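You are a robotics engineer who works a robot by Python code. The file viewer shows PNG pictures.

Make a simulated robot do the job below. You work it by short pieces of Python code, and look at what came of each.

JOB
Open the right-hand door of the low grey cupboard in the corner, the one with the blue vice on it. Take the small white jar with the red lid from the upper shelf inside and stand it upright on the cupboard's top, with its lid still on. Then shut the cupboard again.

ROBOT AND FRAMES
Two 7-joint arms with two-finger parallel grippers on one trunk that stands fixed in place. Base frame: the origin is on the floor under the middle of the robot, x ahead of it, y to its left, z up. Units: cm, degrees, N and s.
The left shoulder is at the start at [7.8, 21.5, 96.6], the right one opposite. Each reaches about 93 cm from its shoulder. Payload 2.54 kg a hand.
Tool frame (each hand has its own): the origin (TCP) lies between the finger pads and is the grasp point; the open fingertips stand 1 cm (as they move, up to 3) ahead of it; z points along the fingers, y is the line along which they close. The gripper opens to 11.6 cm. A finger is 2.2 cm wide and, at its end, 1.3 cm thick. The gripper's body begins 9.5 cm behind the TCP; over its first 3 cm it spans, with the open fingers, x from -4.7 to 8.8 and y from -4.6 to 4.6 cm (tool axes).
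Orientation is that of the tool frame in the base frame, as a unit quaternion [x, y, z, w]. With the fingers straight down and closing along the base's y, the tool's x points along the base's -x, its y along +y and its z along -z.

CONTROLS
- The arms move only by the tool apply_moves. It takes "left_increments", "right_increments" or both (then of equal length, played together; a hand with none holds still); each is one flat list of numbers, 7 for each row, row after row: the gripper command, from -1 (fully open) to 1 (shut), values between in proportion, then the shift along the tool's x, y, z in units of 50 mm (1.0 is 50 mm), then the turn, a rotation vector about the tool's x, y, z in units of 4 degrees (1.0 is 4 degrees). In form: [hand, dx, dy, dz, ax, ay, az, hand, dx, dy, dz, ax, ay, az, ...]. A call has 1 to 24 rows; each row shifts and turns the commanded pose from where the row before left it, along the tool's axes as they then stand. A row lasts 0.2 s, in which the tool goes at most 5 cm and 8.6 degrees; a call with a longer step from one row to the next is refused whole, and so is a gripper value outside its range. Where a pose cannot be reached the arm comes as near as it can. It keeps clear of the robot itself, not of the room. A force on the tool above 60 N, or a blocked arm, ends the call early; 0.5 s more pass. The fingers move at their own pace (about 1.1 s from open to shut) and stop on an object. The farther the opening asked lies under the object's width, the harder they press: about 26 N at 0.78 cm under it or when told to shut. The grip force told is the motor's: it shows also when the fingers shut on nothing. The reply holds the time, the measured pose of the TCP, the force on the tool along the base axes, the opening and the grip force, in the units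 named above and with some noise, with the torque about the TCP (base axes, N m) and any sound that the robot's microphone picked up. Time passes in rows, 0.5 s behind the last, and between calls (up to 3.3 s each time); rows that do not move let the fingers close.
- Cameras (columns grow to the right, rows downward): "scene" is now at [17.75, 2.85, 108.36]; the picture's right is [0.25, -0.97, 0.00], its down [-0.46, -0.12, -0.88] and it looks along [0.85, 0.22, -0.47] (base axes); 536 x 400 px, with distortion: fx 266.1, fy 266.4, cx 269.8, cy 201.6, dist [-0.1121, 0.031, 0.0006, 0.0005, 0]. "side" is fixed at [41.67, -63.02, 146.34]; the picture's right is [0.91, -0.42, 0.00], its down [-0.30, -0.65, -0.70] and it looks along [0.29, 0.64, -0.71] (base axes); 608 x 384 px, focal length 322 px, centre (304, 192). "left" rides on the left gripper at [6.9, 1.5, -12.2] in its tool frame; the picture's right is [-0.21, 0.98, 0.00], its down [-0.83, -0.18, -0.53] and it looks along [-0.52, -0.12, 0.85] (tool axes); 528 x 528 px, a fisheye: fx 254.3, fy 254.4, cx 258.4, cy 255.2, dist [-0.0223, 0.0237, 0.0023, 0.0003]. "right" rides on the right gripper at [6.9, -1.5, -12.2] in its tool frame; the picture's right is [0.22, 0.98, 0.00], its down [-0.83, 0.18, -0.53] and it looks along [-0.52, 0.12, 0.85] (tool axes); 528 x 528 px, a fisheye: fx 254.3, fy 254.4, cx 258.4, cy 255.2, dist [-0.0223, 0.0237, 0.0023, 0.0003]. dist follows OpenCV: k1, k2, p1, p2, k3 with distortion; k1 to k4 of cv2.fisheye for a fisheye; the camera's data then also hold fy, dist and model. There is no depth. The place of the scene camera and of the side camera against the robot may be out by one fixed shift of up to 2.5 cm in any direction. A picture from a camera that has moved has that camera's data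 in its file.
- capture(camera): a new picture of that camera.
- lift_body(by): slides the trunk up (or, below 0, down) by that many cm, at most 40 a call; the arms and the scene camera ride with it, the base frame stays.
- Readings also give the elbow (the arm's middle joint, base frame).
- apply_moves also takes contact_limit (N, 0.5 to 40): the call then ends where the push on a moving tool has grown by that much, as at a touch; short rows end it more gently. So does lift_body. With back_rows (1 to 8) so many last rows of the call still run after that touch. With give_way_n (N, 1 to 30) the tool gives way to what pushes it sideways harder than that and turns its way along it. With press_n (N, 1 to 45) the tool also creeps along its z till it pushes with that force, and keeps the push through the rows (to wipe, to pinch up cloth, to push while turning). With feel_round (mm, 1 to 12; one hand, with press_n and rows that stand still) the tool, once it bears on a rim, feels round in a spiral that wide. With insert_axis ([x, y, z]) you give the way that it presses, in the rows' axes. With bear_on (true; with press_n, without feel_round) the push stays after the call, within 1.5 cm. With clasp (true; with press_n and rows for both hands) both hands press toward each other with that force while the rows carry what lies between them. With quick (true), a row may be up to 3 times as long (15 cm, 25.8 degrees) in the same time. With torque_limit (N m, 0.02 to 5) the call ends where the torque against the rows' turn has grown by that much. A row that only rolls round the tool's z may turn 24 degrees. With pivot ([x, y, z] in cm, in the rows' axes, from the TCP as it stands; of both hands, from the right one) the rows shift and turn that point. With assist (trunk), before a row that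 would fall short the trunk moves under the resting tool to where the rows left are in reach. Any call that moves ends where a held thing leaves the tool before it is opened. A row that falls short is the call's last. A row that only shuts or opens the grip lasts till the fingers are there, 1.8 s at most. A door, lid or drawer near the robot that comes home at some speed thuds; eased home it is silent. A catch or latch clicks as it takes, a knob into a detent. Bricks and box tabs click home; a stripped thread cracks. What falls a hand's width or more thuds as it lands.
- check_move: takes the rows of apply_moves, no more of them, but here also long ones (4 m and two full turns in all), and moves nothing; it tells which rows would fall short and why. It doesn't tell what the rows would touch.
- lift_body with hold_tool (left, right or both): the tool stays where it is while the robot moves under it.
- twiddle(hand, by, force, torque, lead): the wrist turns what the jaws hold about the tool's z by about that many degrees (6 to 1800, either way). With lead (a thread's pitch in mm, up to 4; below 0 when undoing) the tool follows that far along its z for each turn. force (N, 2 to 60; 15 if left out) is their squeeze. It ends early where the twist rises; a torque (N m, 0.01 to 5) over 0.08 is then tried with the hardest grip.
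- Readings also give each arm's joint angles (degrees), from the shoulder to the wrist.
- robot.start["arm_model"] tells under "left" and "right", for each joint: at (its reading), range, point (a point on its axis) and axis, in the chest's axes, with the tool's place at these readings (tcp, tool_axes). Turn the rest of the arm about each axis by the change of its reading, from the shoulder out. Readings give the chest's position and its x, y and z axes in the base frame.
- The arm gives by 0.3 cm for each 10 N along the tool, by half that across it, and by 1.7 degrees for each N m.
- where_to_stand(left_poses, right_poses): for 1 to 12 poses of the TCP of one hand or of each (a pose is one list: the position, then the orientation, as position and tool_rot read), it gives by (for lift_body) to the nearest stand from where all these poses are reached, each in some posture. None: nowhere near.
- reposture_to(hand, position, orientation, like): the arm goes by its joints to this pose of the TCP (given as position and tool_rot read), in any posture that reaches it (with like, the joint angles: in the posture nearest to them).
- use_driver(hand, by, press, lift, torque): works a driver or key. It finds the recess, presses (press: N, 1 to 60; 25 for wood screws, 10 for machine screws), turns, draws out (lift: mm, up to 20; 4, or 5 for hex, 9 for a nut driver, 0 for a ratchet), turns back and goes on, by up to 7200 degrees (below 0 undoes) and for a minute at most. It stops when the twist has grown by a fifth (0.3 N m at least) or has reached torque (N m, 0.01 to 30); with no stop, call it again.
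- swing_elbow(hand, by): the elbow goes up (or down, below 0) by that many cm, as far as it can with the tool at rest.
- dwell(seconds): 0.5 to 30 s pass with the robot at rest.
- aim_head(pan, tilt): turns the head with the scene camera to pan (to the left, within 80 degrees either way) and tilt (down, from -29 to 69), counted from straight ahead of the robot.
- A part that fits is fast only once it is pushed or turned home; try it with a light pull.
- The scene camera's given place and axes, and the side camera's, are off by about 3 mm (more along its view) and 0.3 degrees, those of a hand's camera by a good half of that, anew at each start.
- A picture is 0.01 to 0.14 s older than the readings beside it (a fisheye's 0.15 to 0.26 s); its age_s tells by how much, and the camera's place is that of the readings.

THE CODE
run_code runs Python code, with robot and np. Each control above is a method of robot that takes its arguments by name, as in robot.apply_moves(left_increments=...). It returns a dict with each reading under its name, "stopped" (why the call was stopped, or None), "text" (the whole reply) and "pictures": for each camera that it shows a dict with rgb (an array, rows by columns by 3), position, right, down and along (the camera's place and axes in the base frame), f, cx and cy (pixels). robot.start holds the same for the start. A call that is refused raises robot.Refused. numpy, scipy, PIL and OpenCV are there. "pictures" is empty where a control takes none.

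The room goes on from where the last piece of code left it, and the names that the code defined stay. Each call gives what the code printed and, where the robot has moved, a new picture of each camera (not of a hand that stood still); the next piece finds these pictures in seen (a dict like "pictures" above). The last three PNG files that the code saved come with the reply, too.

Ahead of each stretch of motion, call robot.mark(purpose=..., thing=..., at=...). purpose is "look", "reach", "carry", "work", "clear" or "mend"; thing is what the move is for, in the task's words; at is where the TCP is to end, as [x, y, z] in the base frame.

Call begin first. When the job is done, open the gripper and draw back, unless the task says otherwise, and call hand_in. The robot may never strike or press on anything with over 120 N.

Request:
begin()

```text
The code runs in /workdir/runs/start0.
t: 0.0
left_position: [45.66, 15.26, 100.84]
left_tool_rot: [-0.001, 1.0, 0.0, 0.001]
left_force: [-0.1, 0.1, 0.0]
left_moment: [-0.01, 0.03, 0.01]
left_gripper_width: 11.61
left_grasp_force: 0.0
left_joint angles: [127.8, 41.6, -91.9, 100.1, 122.8, -107.0, 63.1]
left_elbow: [29.42, 43.08, 113.22]
right_position: [38.68, -12.66, 102.64]
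right_tool_rot: [0.0, 1.0, -0.001, 0.001]
right_force: [-0.3, 0.3, 0.2]
right_moment: [-0.02, -0.02, -0.01]
right_gripper_width: 11.62
right_grasp_force: 0.0
right_joint angles: [118.3, 39.4, -71.1, 108.3, -54.4, 115.2, -99.1]
right_elbow: [32.28, -42.65, 110.51]
trunk travel left (down, up): [-20.3, 8.6]
chest position: [4.86, 0.02, 96.42]
chest axes: [[1.0, 0.0004, 0.0], [-0.0004, 1.0, 0.0], [0.0, 0.0, 1.0]]
head pan, tilt: [14.6, 28.2]
at 0 s; pictures: scene, right, left, side
```

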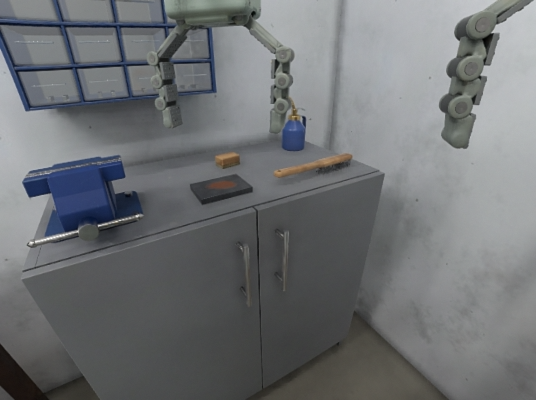

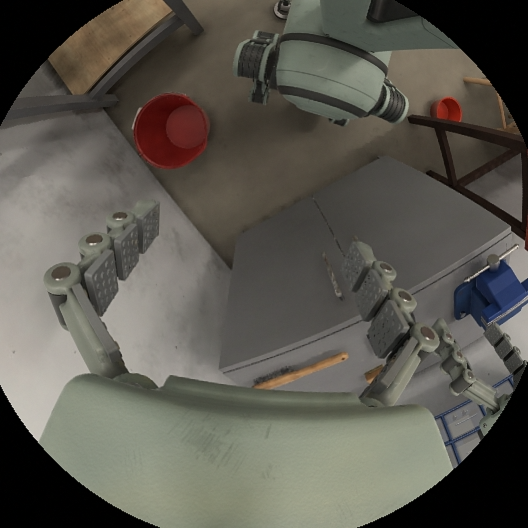

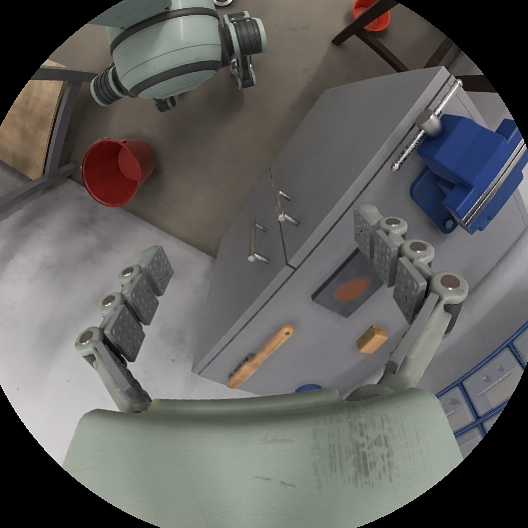

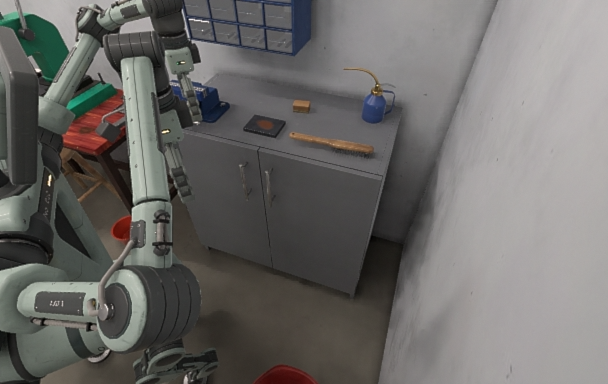

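```python
import cv2, json
from PIL import Image
S=robot.start
print(S.keys())
for k,p in S['pictures'].items():
    print(k,{a:(b if a!='rgb' else b.shape) for a,b in p.items()})
print(S['arm_model'])
def big(p,name,box=None,s=2):
    im=Image.fromarray(np.asarray(p['rgb']).astype(np.uint8))
    if box: im=im.crop(box)
    im=im.resize((im.width*s,im.height*s),Image.BICUBIC); im.save(name)
P0=S['pictures']
big(P0['scene'],'a.png',s=3); big(P0['side'],'b.png',(150,30,450,330),4); big(P0['left'],'c.png',(160,40,528,420),4)
```

```text
dict_keys(['stopped', 'text', 't', 'left_position', 'left_tool_rot', 'left_force', 'left_moment', 'left_gripper_width', 'left_grasp_force', 'left_joint angles', 'left_elbow', 'right_position', 'right_tool_rot', 'right_force', 'right_moment', 'right_gripper_width', 'right_grasp_force', 'right_joint angles', 'right_elbow', 'trunk travel left (down, up)', 'chest position', 'chest axes', 'head pan, tilt', 'pictures', 'arm_model'])
scene {'position': array([ 17.75,   2.85, 108.36]), 'right': array([ 0.2519, -0.9678,  0.    ]), 'down': array([-0.4577, -0.1191, -0.8811]), 'along': array([ 0.8527,  0.2219, -0.4729]), 'f': 266.1, 'cx': 269.8, 'cy': 201.6, 'fy': 266.4, 'dist': array([-0.1121,  0.031 ,  0.0006,  0.0005,  0.    ]), 'model': 'radial', 'age_s': 0.052, 'rgb': (400, 536, 3)}
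right {'position': array([ 31.82, -13.98, 114.9 ]), 'right': array([-0.2154,  0.9766,  0.    ]), 'down': array([0.826 , 0.1822, 0.5335]), 'along': array([ 0.521 ,  0.1148, -0.8459]), 'f': 254.3, 'cx': 258.4, 'cy': 255.2, 'fy': 254.4, 'dist': array([-0.0223,  0.0237,  0.0023,  0.0003]), 'model': 'fisheye', 'age_s': 0.199, 'rgb': (528, 528, 3)}
left {'position': array([ 38.71,  16.75, 113.15]), 'right': array([ 2.133e-01,  9.770e-01, -5.000e-04]), 'down': array([ 0.8269, -0.1803,  0.5327]), 'along': array([ 0.5204, -0.114 , -0.8463]), 'f': 254.3, 'cx': 258.4, 'cy': 255.2, 'fy': 254.4, 'dist': array([-0.0223,  0.0237,  0.0023,  0.0003]), 'model': 'fisheye', 'age_s': 0.213, 'rgb': (528, 528, 3)}
side {'position': array([ 41.67, -63.02, 146.34]), 'right': array([ 0.9087, -0.4175,  0.    ]), 'down': array([-0.2983, -0.6494, -0.6995]), 'along': array([ 0.292 ,  0.6357, -0.7146]), 'f': 322.0, 'cx': 304.0, 'cy': 192.0, 'age_s': 0.107, 'rgb': (384, 608, 3)}
{'left': {'at': [127.75, 41.55, -91.94, 100.07, 122.77, -107.01, 63.14], 'range': [[-66.0, 170.0], [-23.0, 147.0], [-147.0, 147.0], [2.0, 144.0], [-164.0, 164.0], [-115.0, 115.0], [-172.0, 172.0]], 'point': [[3.0, 15.06, 0.0], [3.0, 21.5, 0.0], [9.21, 28.46, 4.81], [24.8, 43.22, 16.79], [30.87, 34.99, 21.02], [40.88, 15.28, 27.79], [40.88, 15.28, 22.29]], 'axis': [[0.0, -1.0, 0.0], [-0.6122, 0.0, 0.7907], [-0.5917, -0.6633, -0.4582], [0.5941, 0.0254, -0.804], [-0.433, 0.8524, -0.2931], [-0.8916, -0.4529, 0.0001], [-0.0002, 0.0006, 1.0]], 'slides': [False, False, False, False, False, False, False], 'tcp': [40.88, 15.27, 4.29], 'tool_axes': [[-1.0, -0.0013, -0.0002], [-0.0013, 1.0, -0.0006], [0.0002, -0.0006, -1.0]]}, 'right': {'at': [118.33, 39.42, -71.12, 108.33, -54.37, 115.16, -99.07], 'range': [[-66.0, 170.0], [-23.0, 147.0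], [-147.0, 147.0], [2.0, 144.0], [-164.0, 164.0], [-115.0, 115.0], [-172.0, 172.0]], 'point': [[3.0, -15.06, 0.0], [3.0, -21.5, 0.0], [10.14, -28.17, 3.85], [27.55, -42.27, 13.97], [30.63, -33.29, 19.66], [33.92, -12.63, 29.5], [33.92, -12.63, 24.0]], 'axis': [[0.0, -1.0, 0.0], [0.4746, 0.0, -0.8802], [0.6799, -0.6351, 0.3666], [-0.6299, -0.25, 0.7353], [0.1424, 0.8935, 0.4258], [-0.9875, 0.1575, -0.0001], [0.0002, 0.0007, -1.0]], 'slides': [False, False, False, False, False, False, False], 'tcp': [33.92, -12.62, 6.0], 'tool_axes': [[-1.0, -0.0002, -0.0002], [-0.0002, 1.0, 0.0007], [0.0002, 0.0007, -1.0]]}}
at 0 s; pictures: a.png, b.png, c.png
```

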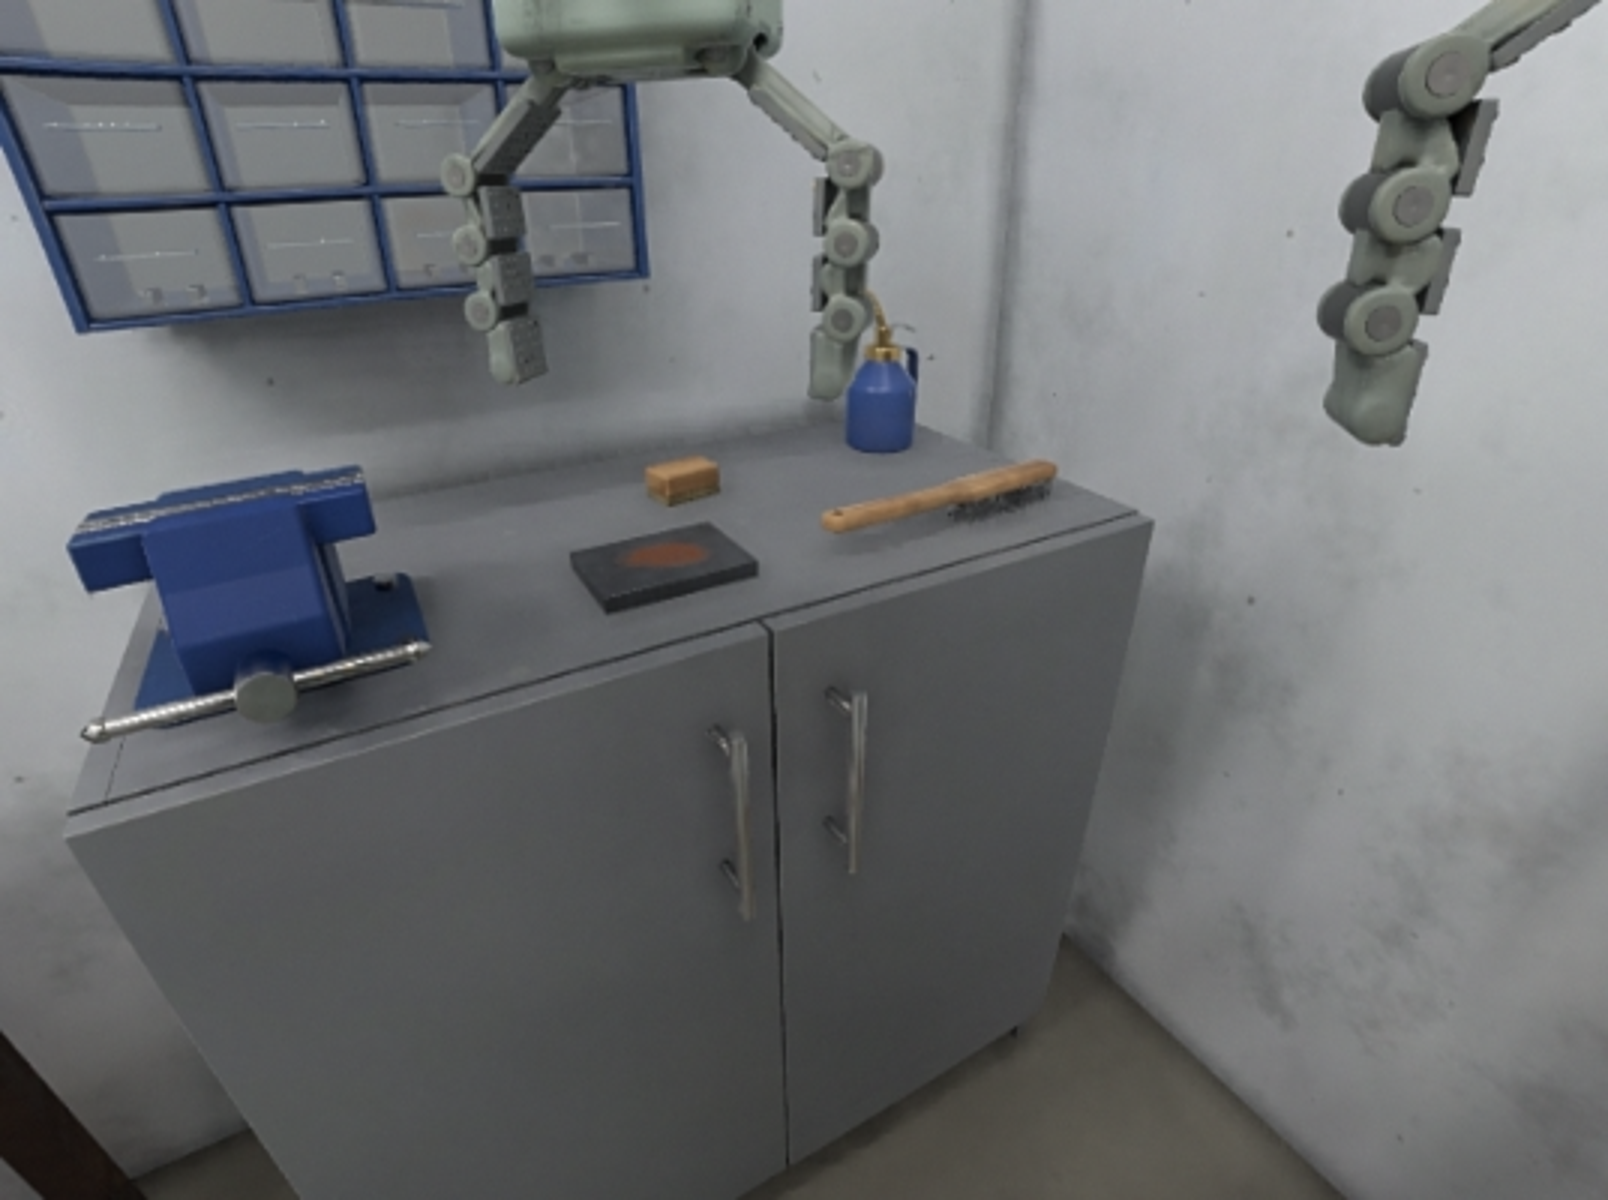

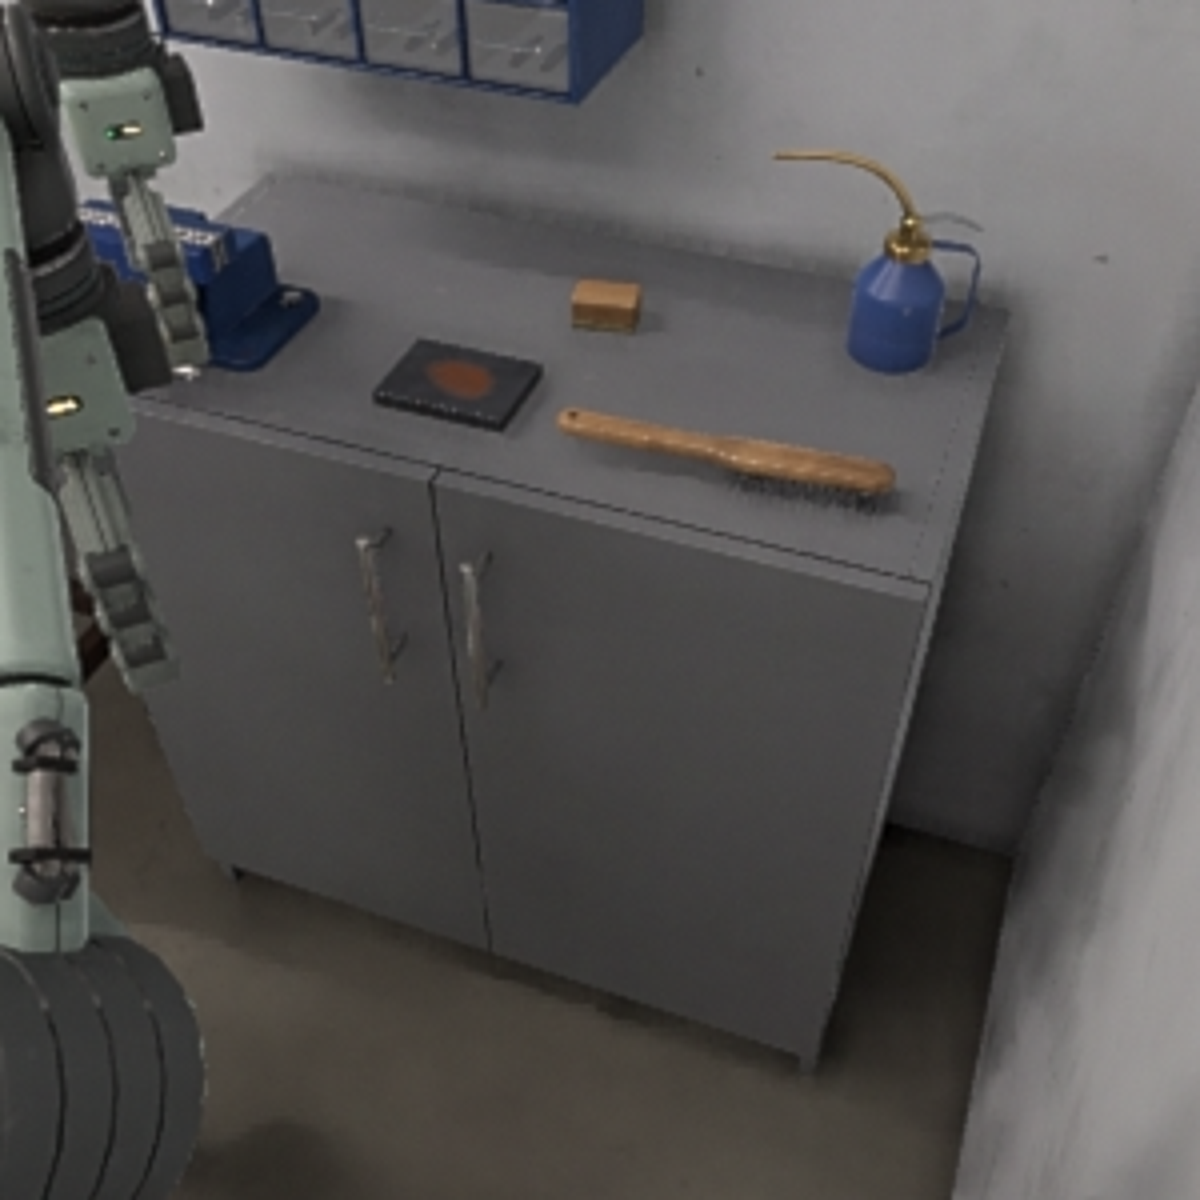

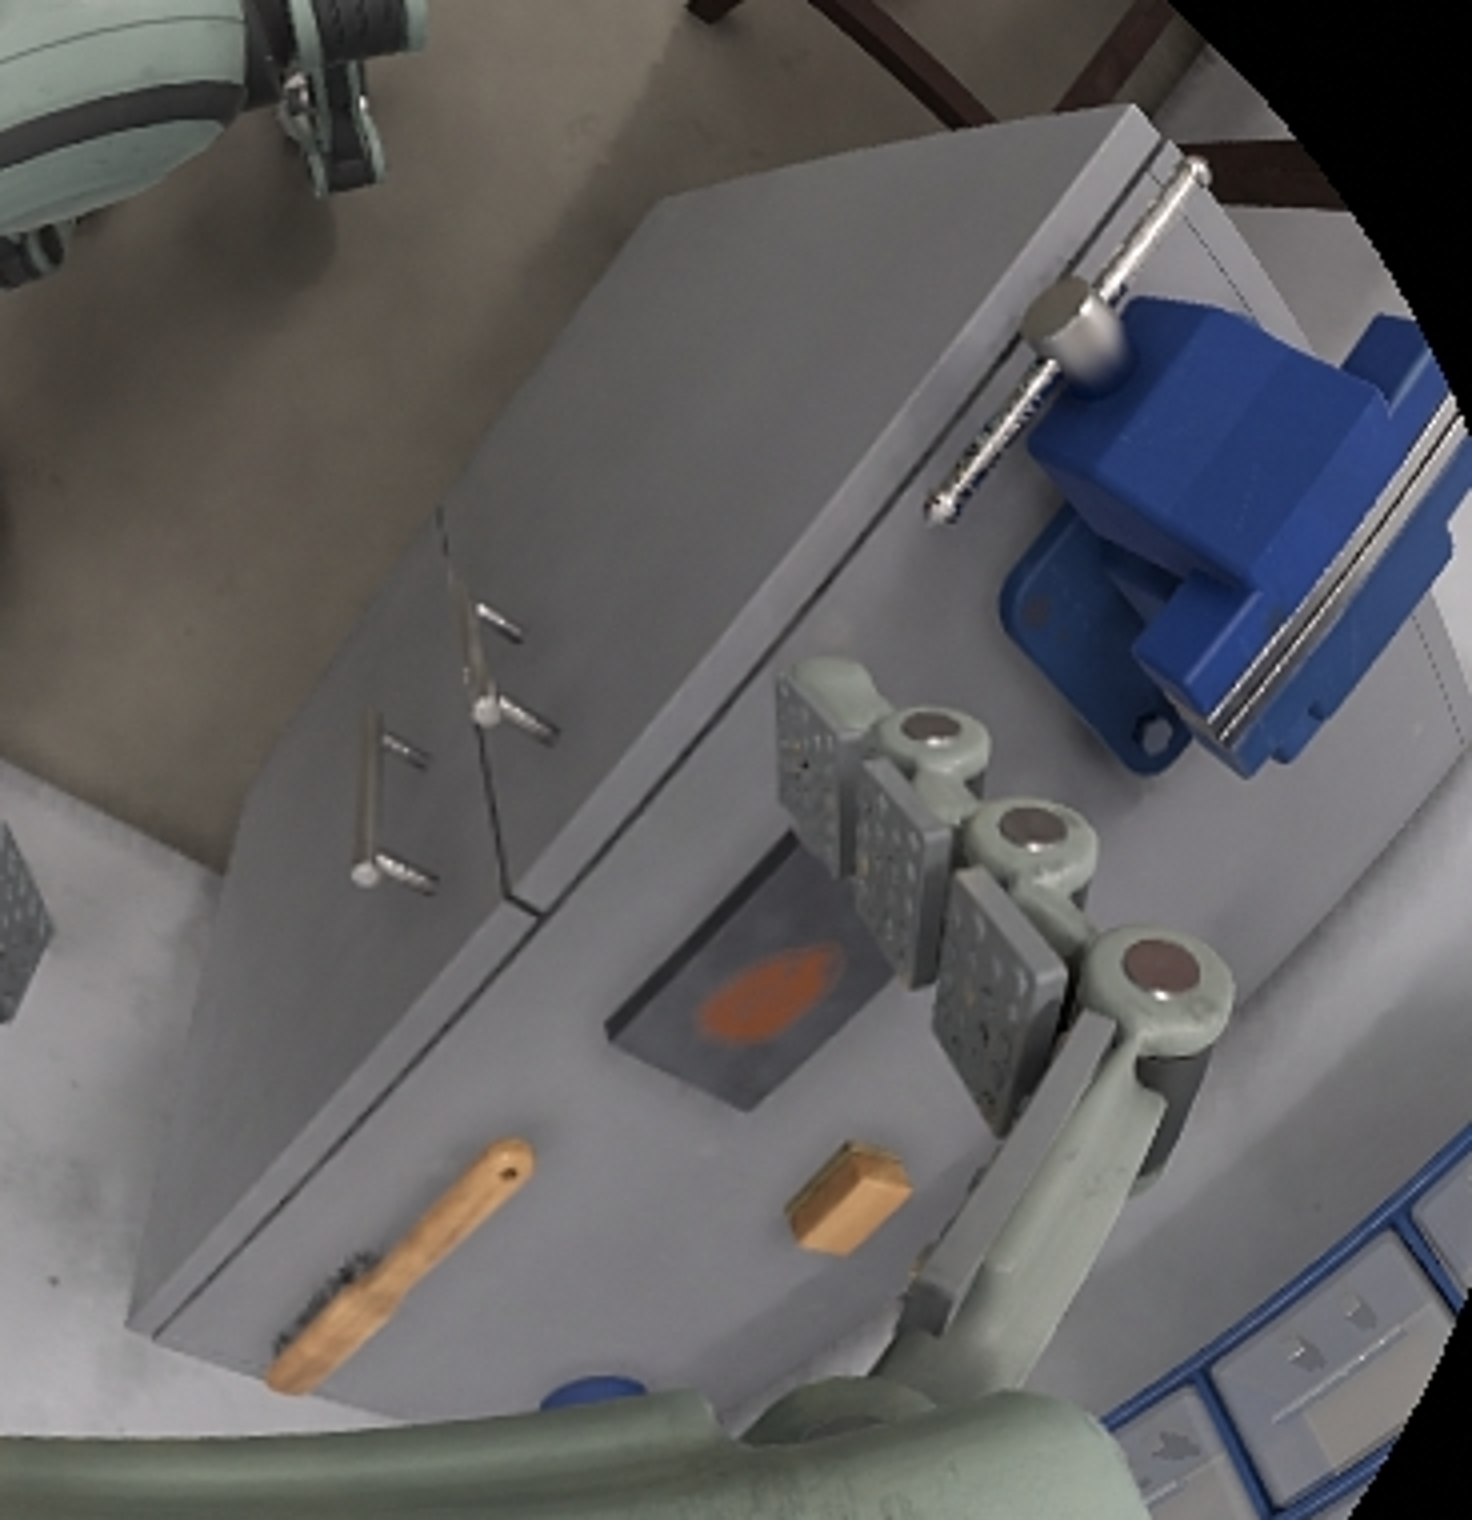

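```python
from scipy.spatial.transform import Rotation as Rot
from scipy.optimize import least_squares
def Kof(p): return np.array([[p['f'],0,p['cx']],[0,p.get('fy',p['f']),p['cy']],[0,0,1.]])
def Rof(p): return np.stack([p['right'],p['down'],p['along']],1)
def ray(p,uv):
    uv=np.array(uv,float).reshape(1,1,2); K=Kof(p)
    if p.get('model')=='fisheye':
        x=(uv[0,0]-K[:2,2])/np.array([K[0,0],K[1,1]]); td=np.linalg.norm(x); k=p['dist']; t=td
        for i in range(30): t=td/(1+k[0]*t**2+k[1]*t**4+k[2]*t**6+k[3]*t**8)
        d=np.r_[x/td*np.sin(t),np.cos(t)]
    elif 'dist' in p:
        x=cv2.undistortPointsIter(uv,K,np.array(p['dist']),None,None,(3,50,1e-9))[0,0]; d=np.r_[x,1]
    else: d=np.linalg.inv(K)@np.r_[uv[0,0],1]
    d=Rof(p)@d; return d/np.linalg.norm(d)
def proj(p,X,off=0):
    X=np.atleast_2d(np.array(X,float)); c=(X-(p['position']+off))@Rof(p); K=Kof(p)
    if p.get('model')=='fisheye':
        r=np.hypot(c[:,0],c[:,1]); t=np.arctan2(r,c[:,2]); k=p['dist']; td=t*(1+k[0]*t**2+k[1]*t**4+k[2]*t**6+k[3]*t**8)
        return np.stack([c[:,0]/r*td*K[0,0]+K[0,2],c[:,1]/r*td*K[1,1]+K[1,2]],1)
    return cv2.projectPoints(c.reshape(-1,1,3),np.zeros(3),np.zeros(3),K,np.array(p.get('dist',np.zeros(5))))[0].reshape(-1,2)
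def tri(obs):
    A=np.zeros((3,3));b=np.zeros(3);L=[]
    for o in obs:
        p,uv=o[:2]; c=p['position']+(o[2] if len(o)>2 else 0); d=ray(p,uv); M=np.eye(3)-np.outer(d,d);A+=M;b+=M@c;L.append((M,c))
    X=np.linalg.solve(A,b); return X,[round(float(np.linalg.norm(M@(X-c))),2) for M,c in L]
np.set_printoptions(precision=2,suppress=True)
big(P0['right'],'c.png',(200,130,528,420),5)
```

```text
at 0 s; pictures: c.png
```

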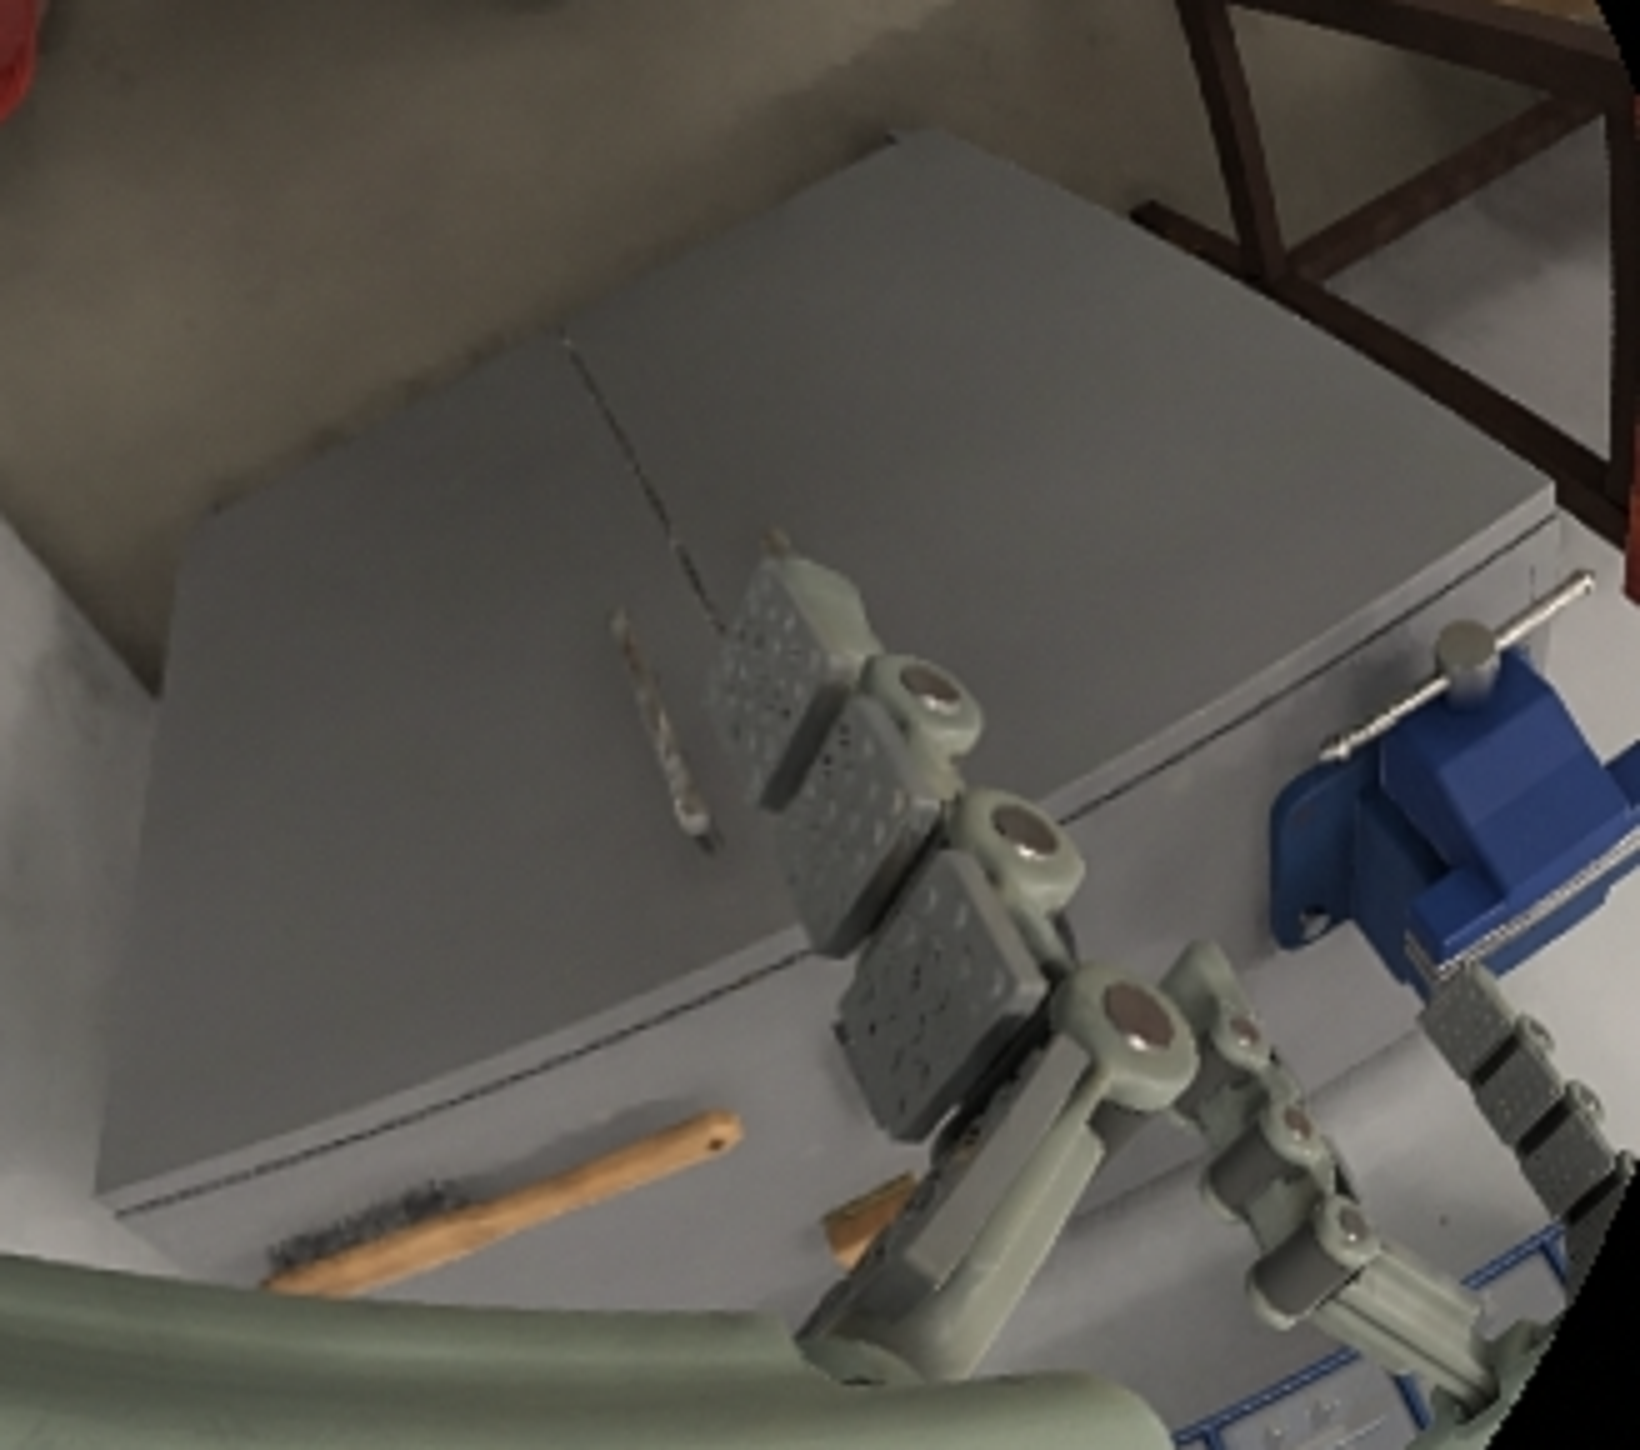

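```python
cv={'scene':lambda x,y:(x/3-.5,y/3-.5),'side':lambda x,y:(150+x/4-.5,30+y/4-.5),'left':lambda x,y:(160+x/4-.5,40+y/4-.5),'right':lambda x,y:(200+x/5-.5,130+y/5-.5)}
F={
'door_TR':dict(scene=(1154,521),side=(926,599),left=(128,1325),right=(95,1196)),
'gap_TR':dict(scene=(1138,513),side=(930,584),left=(154,1338),right=(116,1217)),
'door_TL':dict(scene=(66,838),left=(1131,103),right=(1553,483)),
'gap_TL':dict(scene=(68,815),left=(1164,139),right=(1557,517)),
'mid_T':dict(scene=(770,631),side=(432,483),left=(508,897)),
'midgap_T':dict(scene=(761,620),side=(439,467),left=(541,915)),
'mid_B':dict(scene=(788,1165),side=(491,953),left=(438,510),right=(563,335)),
'hR_top':dict(scene=(860,694),side=(467,567),left=(366,874),right=(694,822)),
'hR_bot':dict(scene=(853,871),side=(482,703),left=(374,714),right=(617,615)),
'hL_top':dict(scene=(738,737),side=(363,543),left=(487,711)),
'hL_bot':dict(scene=(748,918),side=(389,680),right=(772,537)),
'brush_hole':dict(scene=(837,513),side=(572,414),left=(510,1173),right=(717,1143)),
'vice_L':dict(scene=(92,733),left=(1196,170),right=(1585,582)),
'vice_R':dict(scene=(420,651),side=(190,373),left=(940,510),right=(1333,750)),
'plate_FR':dict(scene=(757,561),side=(502,421),left=(610,1038)),
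'plate_BR':dict(scene=(709,523),side=(543,365),left=(749,1111)),
'hR_post_top':dict(scene=(831,695),left=(434,886),right=(708,845)),
'hR_post_bot':dict(scene=(829,823),left=(424,762),side=(498,664)),
'bolt':dict(scene=(383,581),side=(291,297),left=(1156,735),right=(1315,922)),
}
names=list(F)
X0=np.array([tri([(P0[c],cv[c](*uv)) for c,uv in F[n].items()])[0] for n in names])
def res(v):
    off={'scene':v[:3],'side':v[3:6],'left':0,'right':0}; X=v[6:].reshape(-1,3); r=[]
    for n,x in zip(names,X):
        for c,uv in F[n].items(): r+=list(proj(P0[c],x,off[c])[0]-cv[c](*uv))
    return np.r_[r,v[:6]*0.3]
sol=least_squares(res,np.r_[np.zeros(6),X0.ravel()],loss='soft_l1')
print(sol.x[:6],np.sqrt(np.mean(sol.fun**2)))
PT=dict(zip(names,sol.x[6:].reshape(-1,3)))
OFF={'scene':sol.x[:3],'side':sol.x[3:6],'left':np.zeros(3),'right':np.zeros(3)}
for n in names: print(n,PT[n],{c:np.round(proj(P0[c],PT[n],OFF[c])[0]-cv[c](*uv),1).tolist() for c,uv in F[n].items()})
```

```text
[-0.42 -0.84 -1.53 -0.4  -0.61 -2.75] 0.4002342084230328
door_TR [ 89.49 -11.64  79.77] {'scene': [0.3, 0.8], 'side': [-0.2, 0.6], 'left': [0.1, 0.6], 'right': [0.4, 0.8]}
gap_TR [ 90.77 -10.36  79.94] {'scene': [0.5, 0.7], 'side': [0.1, -0.1], 'left': [-0.0, 0.2], 'right': [0.5, 0.2]}
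door_TL [33.63 44.7  79.59] {'scene': [-0.4, -0.4], 'left': [-0.2, 0.2], 'right': [-0.6, -0.2]}
gap_TL [34.86 46.24 79.64] {'scene': [-0.1, -0.5], 'left': [0.2, -0.1], 'right': [-0.9, -0.8]}
mid_T [61.69 16.31 79.89] {'scene': [0.4, 0.3], 'side': [-0.2, -0.6], 'left': [0.2, 0.0]}
midgap_T [62.72 17.43 80.08] {'scene': [-0.3, 0.1], 'side': [-0.0, 0.1], 'left': [-0.1, 0.2]}
mid_B [61.47 16.28  9.71] {'scene': [-0.1, -0.5], 'side': [0.0, -0.2], 'left': [0.3, -0.4], 'right': [-1.0, -0.7]}
hR_top [62.13 10.22 75.49] {'scene': [-0.2, 0.5], 'side': [0.1, 0.0], 'left': [-0.3, -0.1], 'right': [0.2, 0.7]}
hR_bot [61.95 10.28 58.74] {'scene': [-0.5, -0.1], 'side': [-0.2, 1.4], 'left': [-0.3, 0.3], 'right': [0.3, 0.2]}
hL_top [55.61 16.8  75.41] {'scene': [-0.1, 0.3], 'side': [0.2, -0.6], 'left': [-0.2, 0.1]}
hL_bot [55.46 16.85 58.75] {'scene': [-0.3, -0.4], 'side': [-0.3, 0.4], 'right': [-0.3, -0.0]}
brush_hole [73.12 14.35 84.2 ] {'scene': [0.5, 0.3], 'side': [0.0, -0.1], 'left': [0.1, -0.3], 'right': [0.3, 0.6]}
vice_L [36.32 43.42 84.39] {'scene': [0.1, -0.3], 'left': [0.3, -0.2], 'right': [-0.7, -0.5]}
vice_R [47.22 32.09 84.54] {'scene': [-0.5, -0.4], 'side': [0.8, -0.3], 'left': [-0.2, -0.5], 'right': [-0.8, 0.1]}
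plate_FR [68.88 19.55 81.41] {'scene': [0.3, 0.5], 'side': [-0.4, -0.1], 'left': [0.2, 0.4]}
plate_BR [75.24 25.82 81.41] {'scene': [0.3, 0.1], 'side': [-0.0, -0.3], 'left': [0.1, -0.1]}
hR_post_top [64.97 12.85 73.13] {'scene': [0.1, 0.2], 'left': [-0.0, 0.0], 'right': [0.1, 0.1]}
hR_post_bot [64.56 12.77 60.87] {'scene': [0.1, -0.0], 'left': [0.1, 0.1], 'side': [-0.2, 0.2]}
bolt [58.29 44.72 81.93] {'scene': [0.5, -0.2], 'side': [0.4, 0.0], 'left': [0.3, -1.2], 'right': [-0.2, 0.4]}
at 0 s; pictures: none, as the robot has not moved
```

```python
U=PT['door_TR']-PT['door_TL'];U[2]=0;U/=np.linalg.norm(U);N=np.array([-U[1],U[0],0]);Z=np.array([0,0,1.])
O=(PT['door_TR']+PT['door_TL']+PT['mid_T']+PT['mid_B'])/4;O[2]=0
C=np.stack([U,N,Z],1)
toC=lambda X:(np.array(X,float)-O)@C
frC=lambda c:O+np.array(c,float)@C.T
print(O,U,N,np.degrees(np.arctan2(N[1],N[0])))
for n in names: print(n,toC(PT[n]))
def onz(p,uv,z,off=0):
    d=ray(p,uv);c=p['position']+off;return c+d*(z-c[2])/d[2]
for c,uv in [('scene',(1064,932)),('scene',(1340,1195)),('side',(1013,855)),('side',(955,1195)),('side',(890,825)),('right',(158,695)),('right',(5,515)),('left',(222,875)),('left',(5,760))]:
    print('wall',c,toC(onz(P0[c],cv[c](*uv),0,OFF[c])))
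for nm,c,uv,z in [('backR','side',(1008,312),80),('backL','side',(270,175),80),('oil','side',(892,352),80),('block','side',(606,322),80),('brushend','side',(890,478),84),('plateFL','side',(374,395),81.4),('plateBL','side',(420,340),81.4)]:
    print(nm,toC(onz(P0[c],cv[c](*uv),z,OFF[c])))
print('bucket',onz(P0['right'],(186,127),0),onz(P0['left'],(135,162),0),tri([(P0['right'],(171,131)),(P0['left'],(112,172))]))
AM=S['arm_model']
def fk(hand,q,chest=None):
    m=AM[hand]; chest=np.array(S['chest position']) if chest is None else np.array(chest)
    R=np.eye(3);t=np.zeros(3);pts=[]
    for i in range(7):
        p=np.array(m['point'][i]);a=np.array(m['axis'][i]);a=a/np.linalg.norm(a)
        pts.append(R@p+t+chest)
        Ri=Rot.from_rotvec(a*np.radians(q[i]-m['at'][i])).as_matrix()
        t=t+R@(p-Ri@p);R=R@Ri
    return R@np.array(m['tcp'])+t+chest,R@np.array(m['tool_axes']).T,np.array(pts)
def ori(yaw,pitch,up=True):
    y,p=np.radians([yaw,pitch]); z=np.array([np.cos(y)*np.cos(p),np.sin(y)*np.cos(p),-np.sin(p)])
    x=np.array([np.cos(y)*np.sin(p),np.sin(y)*np.sin(p),np.cos(p)])*(1 if up else -1)
    return np.stack([x,np.cross(z,x),z],1)
def ik(hand,pos,R,q0,chest=None,w=0.01):
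    lo,hi=np.array(AM[hand]['range']).T; q0=np.clip(q0,lo+.1,hi-.1)
    def f(q):
        p,r,_=fk(hand,q,chest); return np.r_[p-pos,30*Rot.from_matrix(r@R.T).as_rotvec(),w*(q-q0)]
    s=least_squares(f,q0,bounds=(lo,hi)); return s.x,np.linalg.norm(s.fun[:6])
print(fk('right',S['right_joint angles']))
```

```text
[61.57 16.41  0.  ] [ 0.7  -0.71  0.  ] [0.71 0.7  0.  ] 44.75260788647171
door_TR [39.58  0.08 79.77]
gap_TR [39.57  1.89 79.94]
door_TL [-39.76   0.08  79.59]
gap_TL [-39.99   2.03  79.64]
mid_T [ 0.16  0.01 79.89]
midgap_T [ 0.09  1.53 80.08]
mid_B [ 0.02 -0.17  9.71]
hR_top [ 4.79 -3.96 75.49]
hR_bot [ 4.62 -4.04 58.74]
hL_top [-4.47 -3.95 75.41]
hL_bot [-4.61 -4.03 58.75]
brush_hole [ 9.6   6.75 84.2 ]
vice_L [-36.96   1.09  84.39]
vice_R [-21.24   0.85  84.54]
plate_FR [ 2.92  7.4  81.41]
plate_BR [ 2.94 16.33 81.41]
hR_post_top [ 4.93 -0.09 73.13]
hR_post_bot [ 4.69 -0.44 60.87]
bolt [-22.41  17.6   81.93]
wall scene [58.36 12.53 -0.  ]
wall scene [ 58.38 -35.46   0.  ]
wall side [56.68 43.31  0.  ]
wall side [57.52 -4.87  0.  ]
wall side [40.07 42.42  0.  ]
wall right [56.87 17.98  0.  ]
wall right [57.24 -8.96  0.  ]
wall left [57.73  4.23  0.  ]
wall left [ 57.9  -28.71   0.  ]
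backR [39.17 41.43 80.  ]
backL [-39.82  41.58  80.  ]
oil [30.49 30.99 80.  ]
block [ 4.79 26.67 80.  ]
brushend [34.72  7.75 84.  ]
plateFL [-8.51  7.05 81.4 ]
plateBL [-8.71 15.98 81.4 ]
bucket [ 43.59 -44.45   0.  ] [ 44.22 -44.96   0.  ] (array([ 43.29, -43.57,  23.83]), [0.03, 0.03])
(array([ 38.8 , -12.6 , 102.42]), array([[-1., -0.,  0.],
       [-0.,  1.,  0.],
       [-0.,  0., -1.]]), array([[  7.86, -15.04,  96.42],
       [  7.86, -21.48,  96.42],
       [ 15.  , -28.15, 100.27],
       [ 32.42, -42.24, 110.38],
       [ 35.51, -33.26, 116.07],
       [ 38.8 , -12.61, 125.92],
       [ 38.8 , -12.61, 120.42]]))
at 0 s; pictures: none, as the robot has not moved
```

```python
HC=np.array([39.3,0.9,0]);H=frC(HC)
for uv in [(171,168),(190,163),(209,131),(134,131),(171,94)]:
    X=onz(P0['right'],uv,24);print(X,np.linalg.norm((X-H)[:2]))
def handle(a,z=67,c=(4.72,-4.0)):
    v=frC([c[0],c[1],z])-H; return H+Rot.from_euler('z',a,degrees=True).apply(v)
from scipy.spatial.transform import Slerp
def follow(hand,q,poses,chest=None,n=12,verbose=True):
    p0,R0,_=fk(hand,q,chest)
    for p1,R1 in poses:
        sl=Slerp([0,1],Rot.from_matrix([R0,R1]));em=0
        for s in np.linspace(0,1,n+1)[1:]:
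            q,e=ik(hand,p0+(p1-p0)*s,sl(s).as_matrix(),q,chest);em=max(em,e)
        pts=fk(hand,q,chest)[2]
        if verbose: print('  ',np.round(p1),np.round(q),round(em,2),'elbow',np.round(pts[3]),'wrist',np.round(pts[5]))
        p0,R0=p1,R1
    return q
qR=np.array(S['right_joint angles']);qL=np.array(S['left_joint angles'])
for up in (False,True):
  for pitch in (15,35):
    print(up,pitch, np.degrees(Rot.from_matrix(ori(45,pitch,up)@fk('right',qR)[1].T).as_rotvec()))
    follow('right',qR,[(handle(0)-10*ori(40,pitch)[:,2],ori(40,pitch,up))]+[(handle(a),ori(y,pitch,up)) for a,y in [(0,40),(30,55),(60,70),(85,85)]])
```

```text
[ 57.27 -41.79  24.  ] 44.9378797677294
[ 54.29 -34.64  24.  ] 42.79755372164567
[ 41.44 -29.54  24.  ] 51.91482060937541
[ 44.51 -58.52  24.  ] 65.7930799151135
[ 29.62 -45.62  24.  ] 69.5648570812179
False 15 [ 29.36 -70.87  38.22]
   [55.  4. 70.] [   9.   21.  -36.  121. -164.   39. -172.] 0.31 elbow [ 14. -33.  64.] wrist [ 37. -11.  76.]
   [62. 10. 67.] [  20.   12.  -42.  101. -164.   33. -172.] 0.57 elbow [ 21. -28.  65.] wrist [45. -5. 73.]
   [55. -6. 67.] [  46.   60.  -78.  113. -131.   -1. -170.] 0.02 elbow [ 22. -51.  83.] wrist [ 42. -25.  73.]
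   [ 58. -24.  67.] [  87.   65. -126.   84. -164.  -51. -128.] 0.03 elbow [ 24. -52.  94.] wrist [ 50. -46.  73.]
   [ 66. -37.  67.] [  70.   35. -124.    7. -160. -105. -119.] 2.29 elbow [ 35. -40.  85.] wrist [ 62. -58.  74.]
False 35 [ 21.56 -52.05  41.38]
   [56.  5. 73.] [  76.   37.  -93.  121. -153.   52. -116.] 0.0 elbow [ 36. -41.  89.] wrist [41. -7. 86.]
   [62. 10. 67.] [  72.   25.  -94.  102. -156.   44. -118.] 0.0 elbow [ 39. -35.  86.] wrist [47. -2. 80.]
   [55. -6. 67.] [  88.   55. -116.  117. -139.   14. -141.] 0.01 elbow [ 29. -49.  95.] wrist [ 44. -22.  80.]
   [ 58. -24.  67.] [ 106.   57. -147.   89. -164.  -38. -123.] 3.29 elbow [ 27. -50. 100.] wrist [ 51. -42.  77.]
   [ 66. -37.  67.] [  86.   37. -146.   24. -163.  -91. -120.] 3.42 elbow [ 36. -42.  93.] wrist [ 65. -56.  80.]
True 15 [  85.38   35.42 -111.28]
   [55.  4. 70.] [   8.   20.  -35.  121. -164.   39.    7.] 0.06 elbow [ 14. -32.  64.] wrist [ 37. -11.  76.]
   [62. 10. 67.] [  17.    8.  -38.  101. -164.   34.    2.] 0.0 elbow [ 20. -25.  64.] wrist [45. -4. 73.]
   [55. -6. 67.] [ 28.  55. -55. 113. -92.  11. -35.] 0.07 elbow [ 19. -49.  78.] wrist [ 42. -25.  73.]
   [ 58. -24.  67.] [ 18.  54. -24.  84. -48.  61. -87.] 0.04 elbow [ 16. -49.  77.] wrist [ 50. -46.  73.]
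   [ 66. -37.  67.] [  65.   34.  -39.    7.  -61.  107. -114.] 2.31 elbow [ 35. -40.  85.] wrist [ 62. -58.  74.]
True 35 [  63.63   26.4  -122.26]
   [56.  5. 73.] [  63.   36.  -80.  121. -152.   56.   52.] 0.02 elbow [ 34. -41.  84.] wrist [41. -7. 86.]
   [62. 10. 67.] [  61.   25.  -82.  102. -155.   48.   50.] 0.0 elbow [ 37. -34.  81.] wrist [47. -2. 80.]
   [55. -6. 67.] [  73.   58.  -98.  117. -125.   21.   19.] 0.01 elbow [ 27. -50.  90.] wrist [ 44. -22.  80.]
   [ 58. -24.  67.] [ 63.  70. -81.  92. -44.  45. -78.] 0.04 elbow [ 20. -54.  90.] wrist [ 51. -42.  80.]
   [ 66. -37.  67.] [  72.   42.  -79.   24.  -41.   94. -109.] 0.03 elbow [ 34. -43.  88.] wrist [ 65. -56.  80.]
at 0 s; pictures: none, as the robot has not moved
```

```python
from scipy.interpolate import CubicSpline, PchipInterpolator
from scipy.spatial.transform import RotationSpline
last=S
def pose(hand,r=None):
    r=r or last; return np.array(r[hand+'_position'],float),Rot.from_quat(r[hand+'_tool_rot']).as_matrix()
gw=lambda w:float(np.clip(1-2*w/11.6,-1,1))
def rows_of(start,seq):
    p,R=start;out=[]
    for p1,R1,g in seq:
        out.append([g,*(R.T@(p1-p)/5),*(np.degrees(Rot.from_matrix(R.T@R1).as_rotvec())/4)]);p,R=p1,R1
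    return np.array(out)
def smooth(start,wps,g0,step=3.5,ang=6.5,n=None,ease=0.5):
    ps=np.array([start[0]]+[w[0] for w in wps]);Rs=Rot.from_matrix([start[1]]+[w[1] for w in wps]);gs=[g0]+[w[2] for w in wps]
    d=[max(np.linalg.norm(ps[i+1]-ps[i])/step,np.degrees((Rs[i].inv()*Rs[i+1]).magnitude())/ang,.3) for i in range(len(wps))]
    t=np.r_[0,np.cumsum(d)];n=n or max(2,int(np.ceil(t[-1])))
    s=np.linspace(0,1,n+1)[1:];s=((1-ease)*s+ease*(3*s**2-2*s**3))*t[-1];s=np.minimum(s,t[-1])
    P=PchipInterpolator(t,ps)(s);Rr=Slerp(t,Rs)(s).as_matrix();G=np.interp(s,t,gs)
    return list(zip(P,Rr,G))
def flat(r): return [float(x) for x in np.array(r).ravel()]
def chk(hand,seq,start=None):
    r=robot.check_move(**{hand+'_increments':flat(rows_of(start or pose(hand),seq))});return r
for up in (False,True):
  for pitch in (15,30):
    seq=[(handle(0)-10*ori(25,pitch)[:,2],ori(25,pitch,up),0)]+[(handle(a),ori(25+a*.8,pitch,up),0) for a in range(0,81,10)]
    r=chk('right',seq);print(up,pitch,r['text'])
print(r.keys())
for z in (50,60):
  for u,n in [(12,10),(20,15),(30,15)]:
    X=frC([u,n,z])
    for h,y in (('left',15),('right',30)):
        print(h,u,n,z,robot.where_to_stand(**{h+'_poses':[flat(np.r_[X,Rot.from_matrix(ori(y,15)).as_quat()])]})['text'])
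```

```text
False 15 right hand would fall short: row 1, 2, 3, 4, 5, 6, 7, 8, 9, 10 (row 1: joint 5 at its end (1 is at the shoulder); short by 7.8 cm and 15.0 degrees; the last pose is in reach with the trunk moved by -5.0 cm; with assist the robot looks for a place from which the rows are in reach)
False 30 right hand would fall short: row 1, 2, 3, 4, 5, 6, 7, 8, 9, 10 (row 1: joint 5 at its end (1 is at the shoulder); short by 0.7 cm and 1.0 degrees; another posture of the arm reaches the last pose; with assist the robot looks for a place from which the rows are in reach)
True 15 right hand would fall short: row 1, 2, 3, 10 (row 1: the arm would meet the robot's body; short by 5.6 cm and 22.0 degrees; the last pose is in reach with the trunk moved by -5.0 cm; with assist the robot looks for a place from which the rows are in reach)
True 30 right hand would fall short: row 1, 2, 3, 4, 5, 6, 7, 8, 9, 10 (row 1: joint 5 at its end (1 is at the shoulder); short by 2.5 cm and 10.0 degrees; another posture of the arm reaches the last pose; with assist the robot looks for a place from which the rows are in reach)
dict_keys(['stopped', 'text', 'right hand would fall short', 'pictures'])
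left 12 10 50 by: -20.0
right 12 10 50 by: -20.0
left 20 15 50 by: -20.0
right 20 15 50 by: None
left 30 15 50 by: None
right 30 15 50 by: None
left 12 10 60 by: -10.0
right 12 10 60 by: -20.0
left 20 15 60 by: -20.0
right 20 15 60 by: -20.0
left 30 15 60 by: None
right 30 15 60 by: None
at 0 s; pictures: scene, side
```

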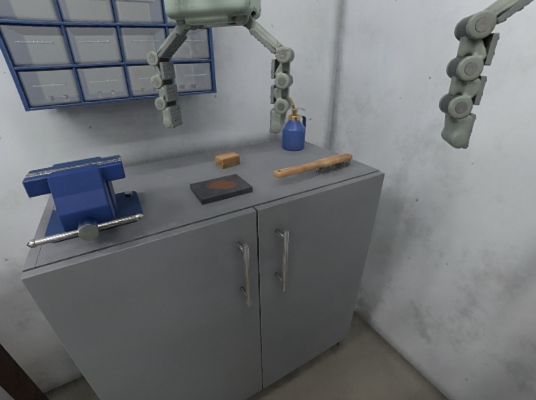

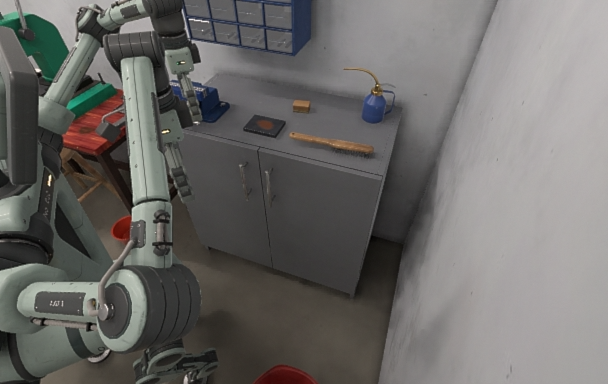

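```python
dz=np.array([0,0,19.])
for up in (False,True):
  for pitch in (10,20,35):
    for y0,k in ((30,.7),(45,.5)):
      seq=[(handle(0)+dz-10*ori(y0,pitch)[:,2],ori(y0,pitch,up),0)]+[(handle(a)+dz,ori(y0+a*k,pitch,up),0) for a in range(0,81,10)]
      r=chk('right',seq);print(up,pitch,y0,r['text'])
ch=np.array(S['chest position'])-dz
for up in (False,True):
    print(up);pitch=25
    follow('right',qR,[(handle(0)-10*ori(40,pitch)[:,2],ori(40,pitch,up))]+[(handle(a),ori(y,pitch,up)) for a,y in [(0,40),(30,58),(60,74),(75,80)]],ch)
print('left')
for up in (False,True):
    follow('left',qL,[(frC([5,-12,64]),ori(15,20,up)),(frC([16,10,56]),ori(15,20,up))],ch)
big(P0['side'],'a.png',(0,0,330,384),4)
```

```text
False 10 30 right hand would fall short: row 1, 2, 3, 4, 5 (row 1: joint 5 at its end (1 is at the shoulder); short by 2.3 cm and 7.0 degrees; another posture of the arm reaches the last pose; with assist the robot looks for a place from which the rows are in reach)
False 10 45 every row is in reach
False 20 30 right hand would fall short: row 7, 8, 9, 10 (row 7: joint 3, 5 at its end (1 is at the shoulder); short by 6.3 cm and 8.0 degrees; another posture of the arm reaches the last pose; with assist the robot looks for a place from which the rows are in reach)
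False 20 45 right hand would fall short: row 6, 7, 8, 9, 10 (row 6: joint 3, 5 at its end (1 is at the shoulder); short by 0.8 cm and 1.0 degrees; another posture of the arm reaches the last pose; with assist the robot looks for a place from which the rows are in reach)
False 35 30 right hand would fall short: row 6, 7, 8, 9, 10 (row 6: joint 7 at its end (1 is at the shoulder); short by 3.0 cm and 5.0 degrees; another posture of the arm reaches the last pose; with assist the robot looks for a place from which the rows are in reach)
False 35 45 right hand would fall short: row 5, 6, 7, 8, 9, 10 (row 5: joint 7 at its end (1 is at the shoulder); short by 2.1 cm and 2.0 degrees; another posture of the arm reaches the last pose; with assist the robot looks for a place from which the rows are in reach)
True 10 30 every row is in reach
True 10 45 every row is in reach
True 20 30 every row is in reach
True 20 45 every row is in reach
True 35 30 every row is in reach
True 35 45 every row is in reach
False
   [55.  4. 71.] [  88.   41.  -81.  129. -140.   57. -118.] 0.0 elbow [ 36. -43.  77.] wrist [39. -9. 81.]
   [62. 10. 67.] [  84.   29.  -84.  112. -146.   51. -120.] 0.0 elbow [ 39. -37.  74.] wrist [46. -3. 77.]
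   [55. -6. 67.] [ 111.   63. -115.  124.  -93.   15. -172.] 0.57 elbow [ 25. -52.  83.] wrist [ 43. -24.  77.]
   [ 58. -24.  67.] [ 123.   59. -147.   87. -164.  -57. -109.] 5.73 elbow [ 25. -51.  86.] wrist [ 55. -45.  73.]
   [ 62. -32.  67.] [ 115.   51. -147.   57. -164.  -83. -109.] 5.64 elbow [ 29. -48.  85.] wrist [ 61. -54.  75.]
True
   [55.  4. 71.] [  85.   40.  -78.  129. -140.   58.   60.] 0.02 elbow [ 36. -43.  75.] wrist [39. -9. 81.]
   [62. 10. 67.] [  81.   29.  -81.  112. -146.   52.   58.] 0.0 elbow [ 39. -37.  73.] wrist [46. -3. 77.]
   [55. -6. 67.] [ 88.  65. -88. 123. -92.  25.   1.] 0.02 elbow [ 24. -52.  77.] wrist [ 44. -25.  77.]
   [ 58. -24.  67.] [ 74.  74. -71.  94. -36.  60. -69.] 0.02 elbow [ 19. -55.  75.] wrist [ 52. -45.  77.]
   [ 62. -32.  67.] [ 77.  64. -70.  67. -35.  82. -81.] 0.0 elbow [ 25. -52.  74.] wrist [ 59. -53.  77.]
left
   [57.  4. 64.] [ 112.   13. -119.  124.   39. -102.  130.] 0.0 elbow [40. 27. 90.] wrist [35. -1. 72.]
   [80. 12. 56.] [ 101.   15. -130.   82.   26.  -65.  119.] 0.0 elbow [42. 29. 83.] wrist [59.  6. 64.]
   [57.  4. 64.] [ 125.    4. -130.  124.   48.  -91.  -38.] 0.0 elbow [37. 22. 97.] wrist [35. -1. 72.]
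   [80. 12. 56.] [ 108.    8. -144.   82.   33.  -59.  -50.] 0.0 elbow [41. 25. 87.] wrist [59.  6. 64.]
at 0 s; pictures: scene, side, a.png
```

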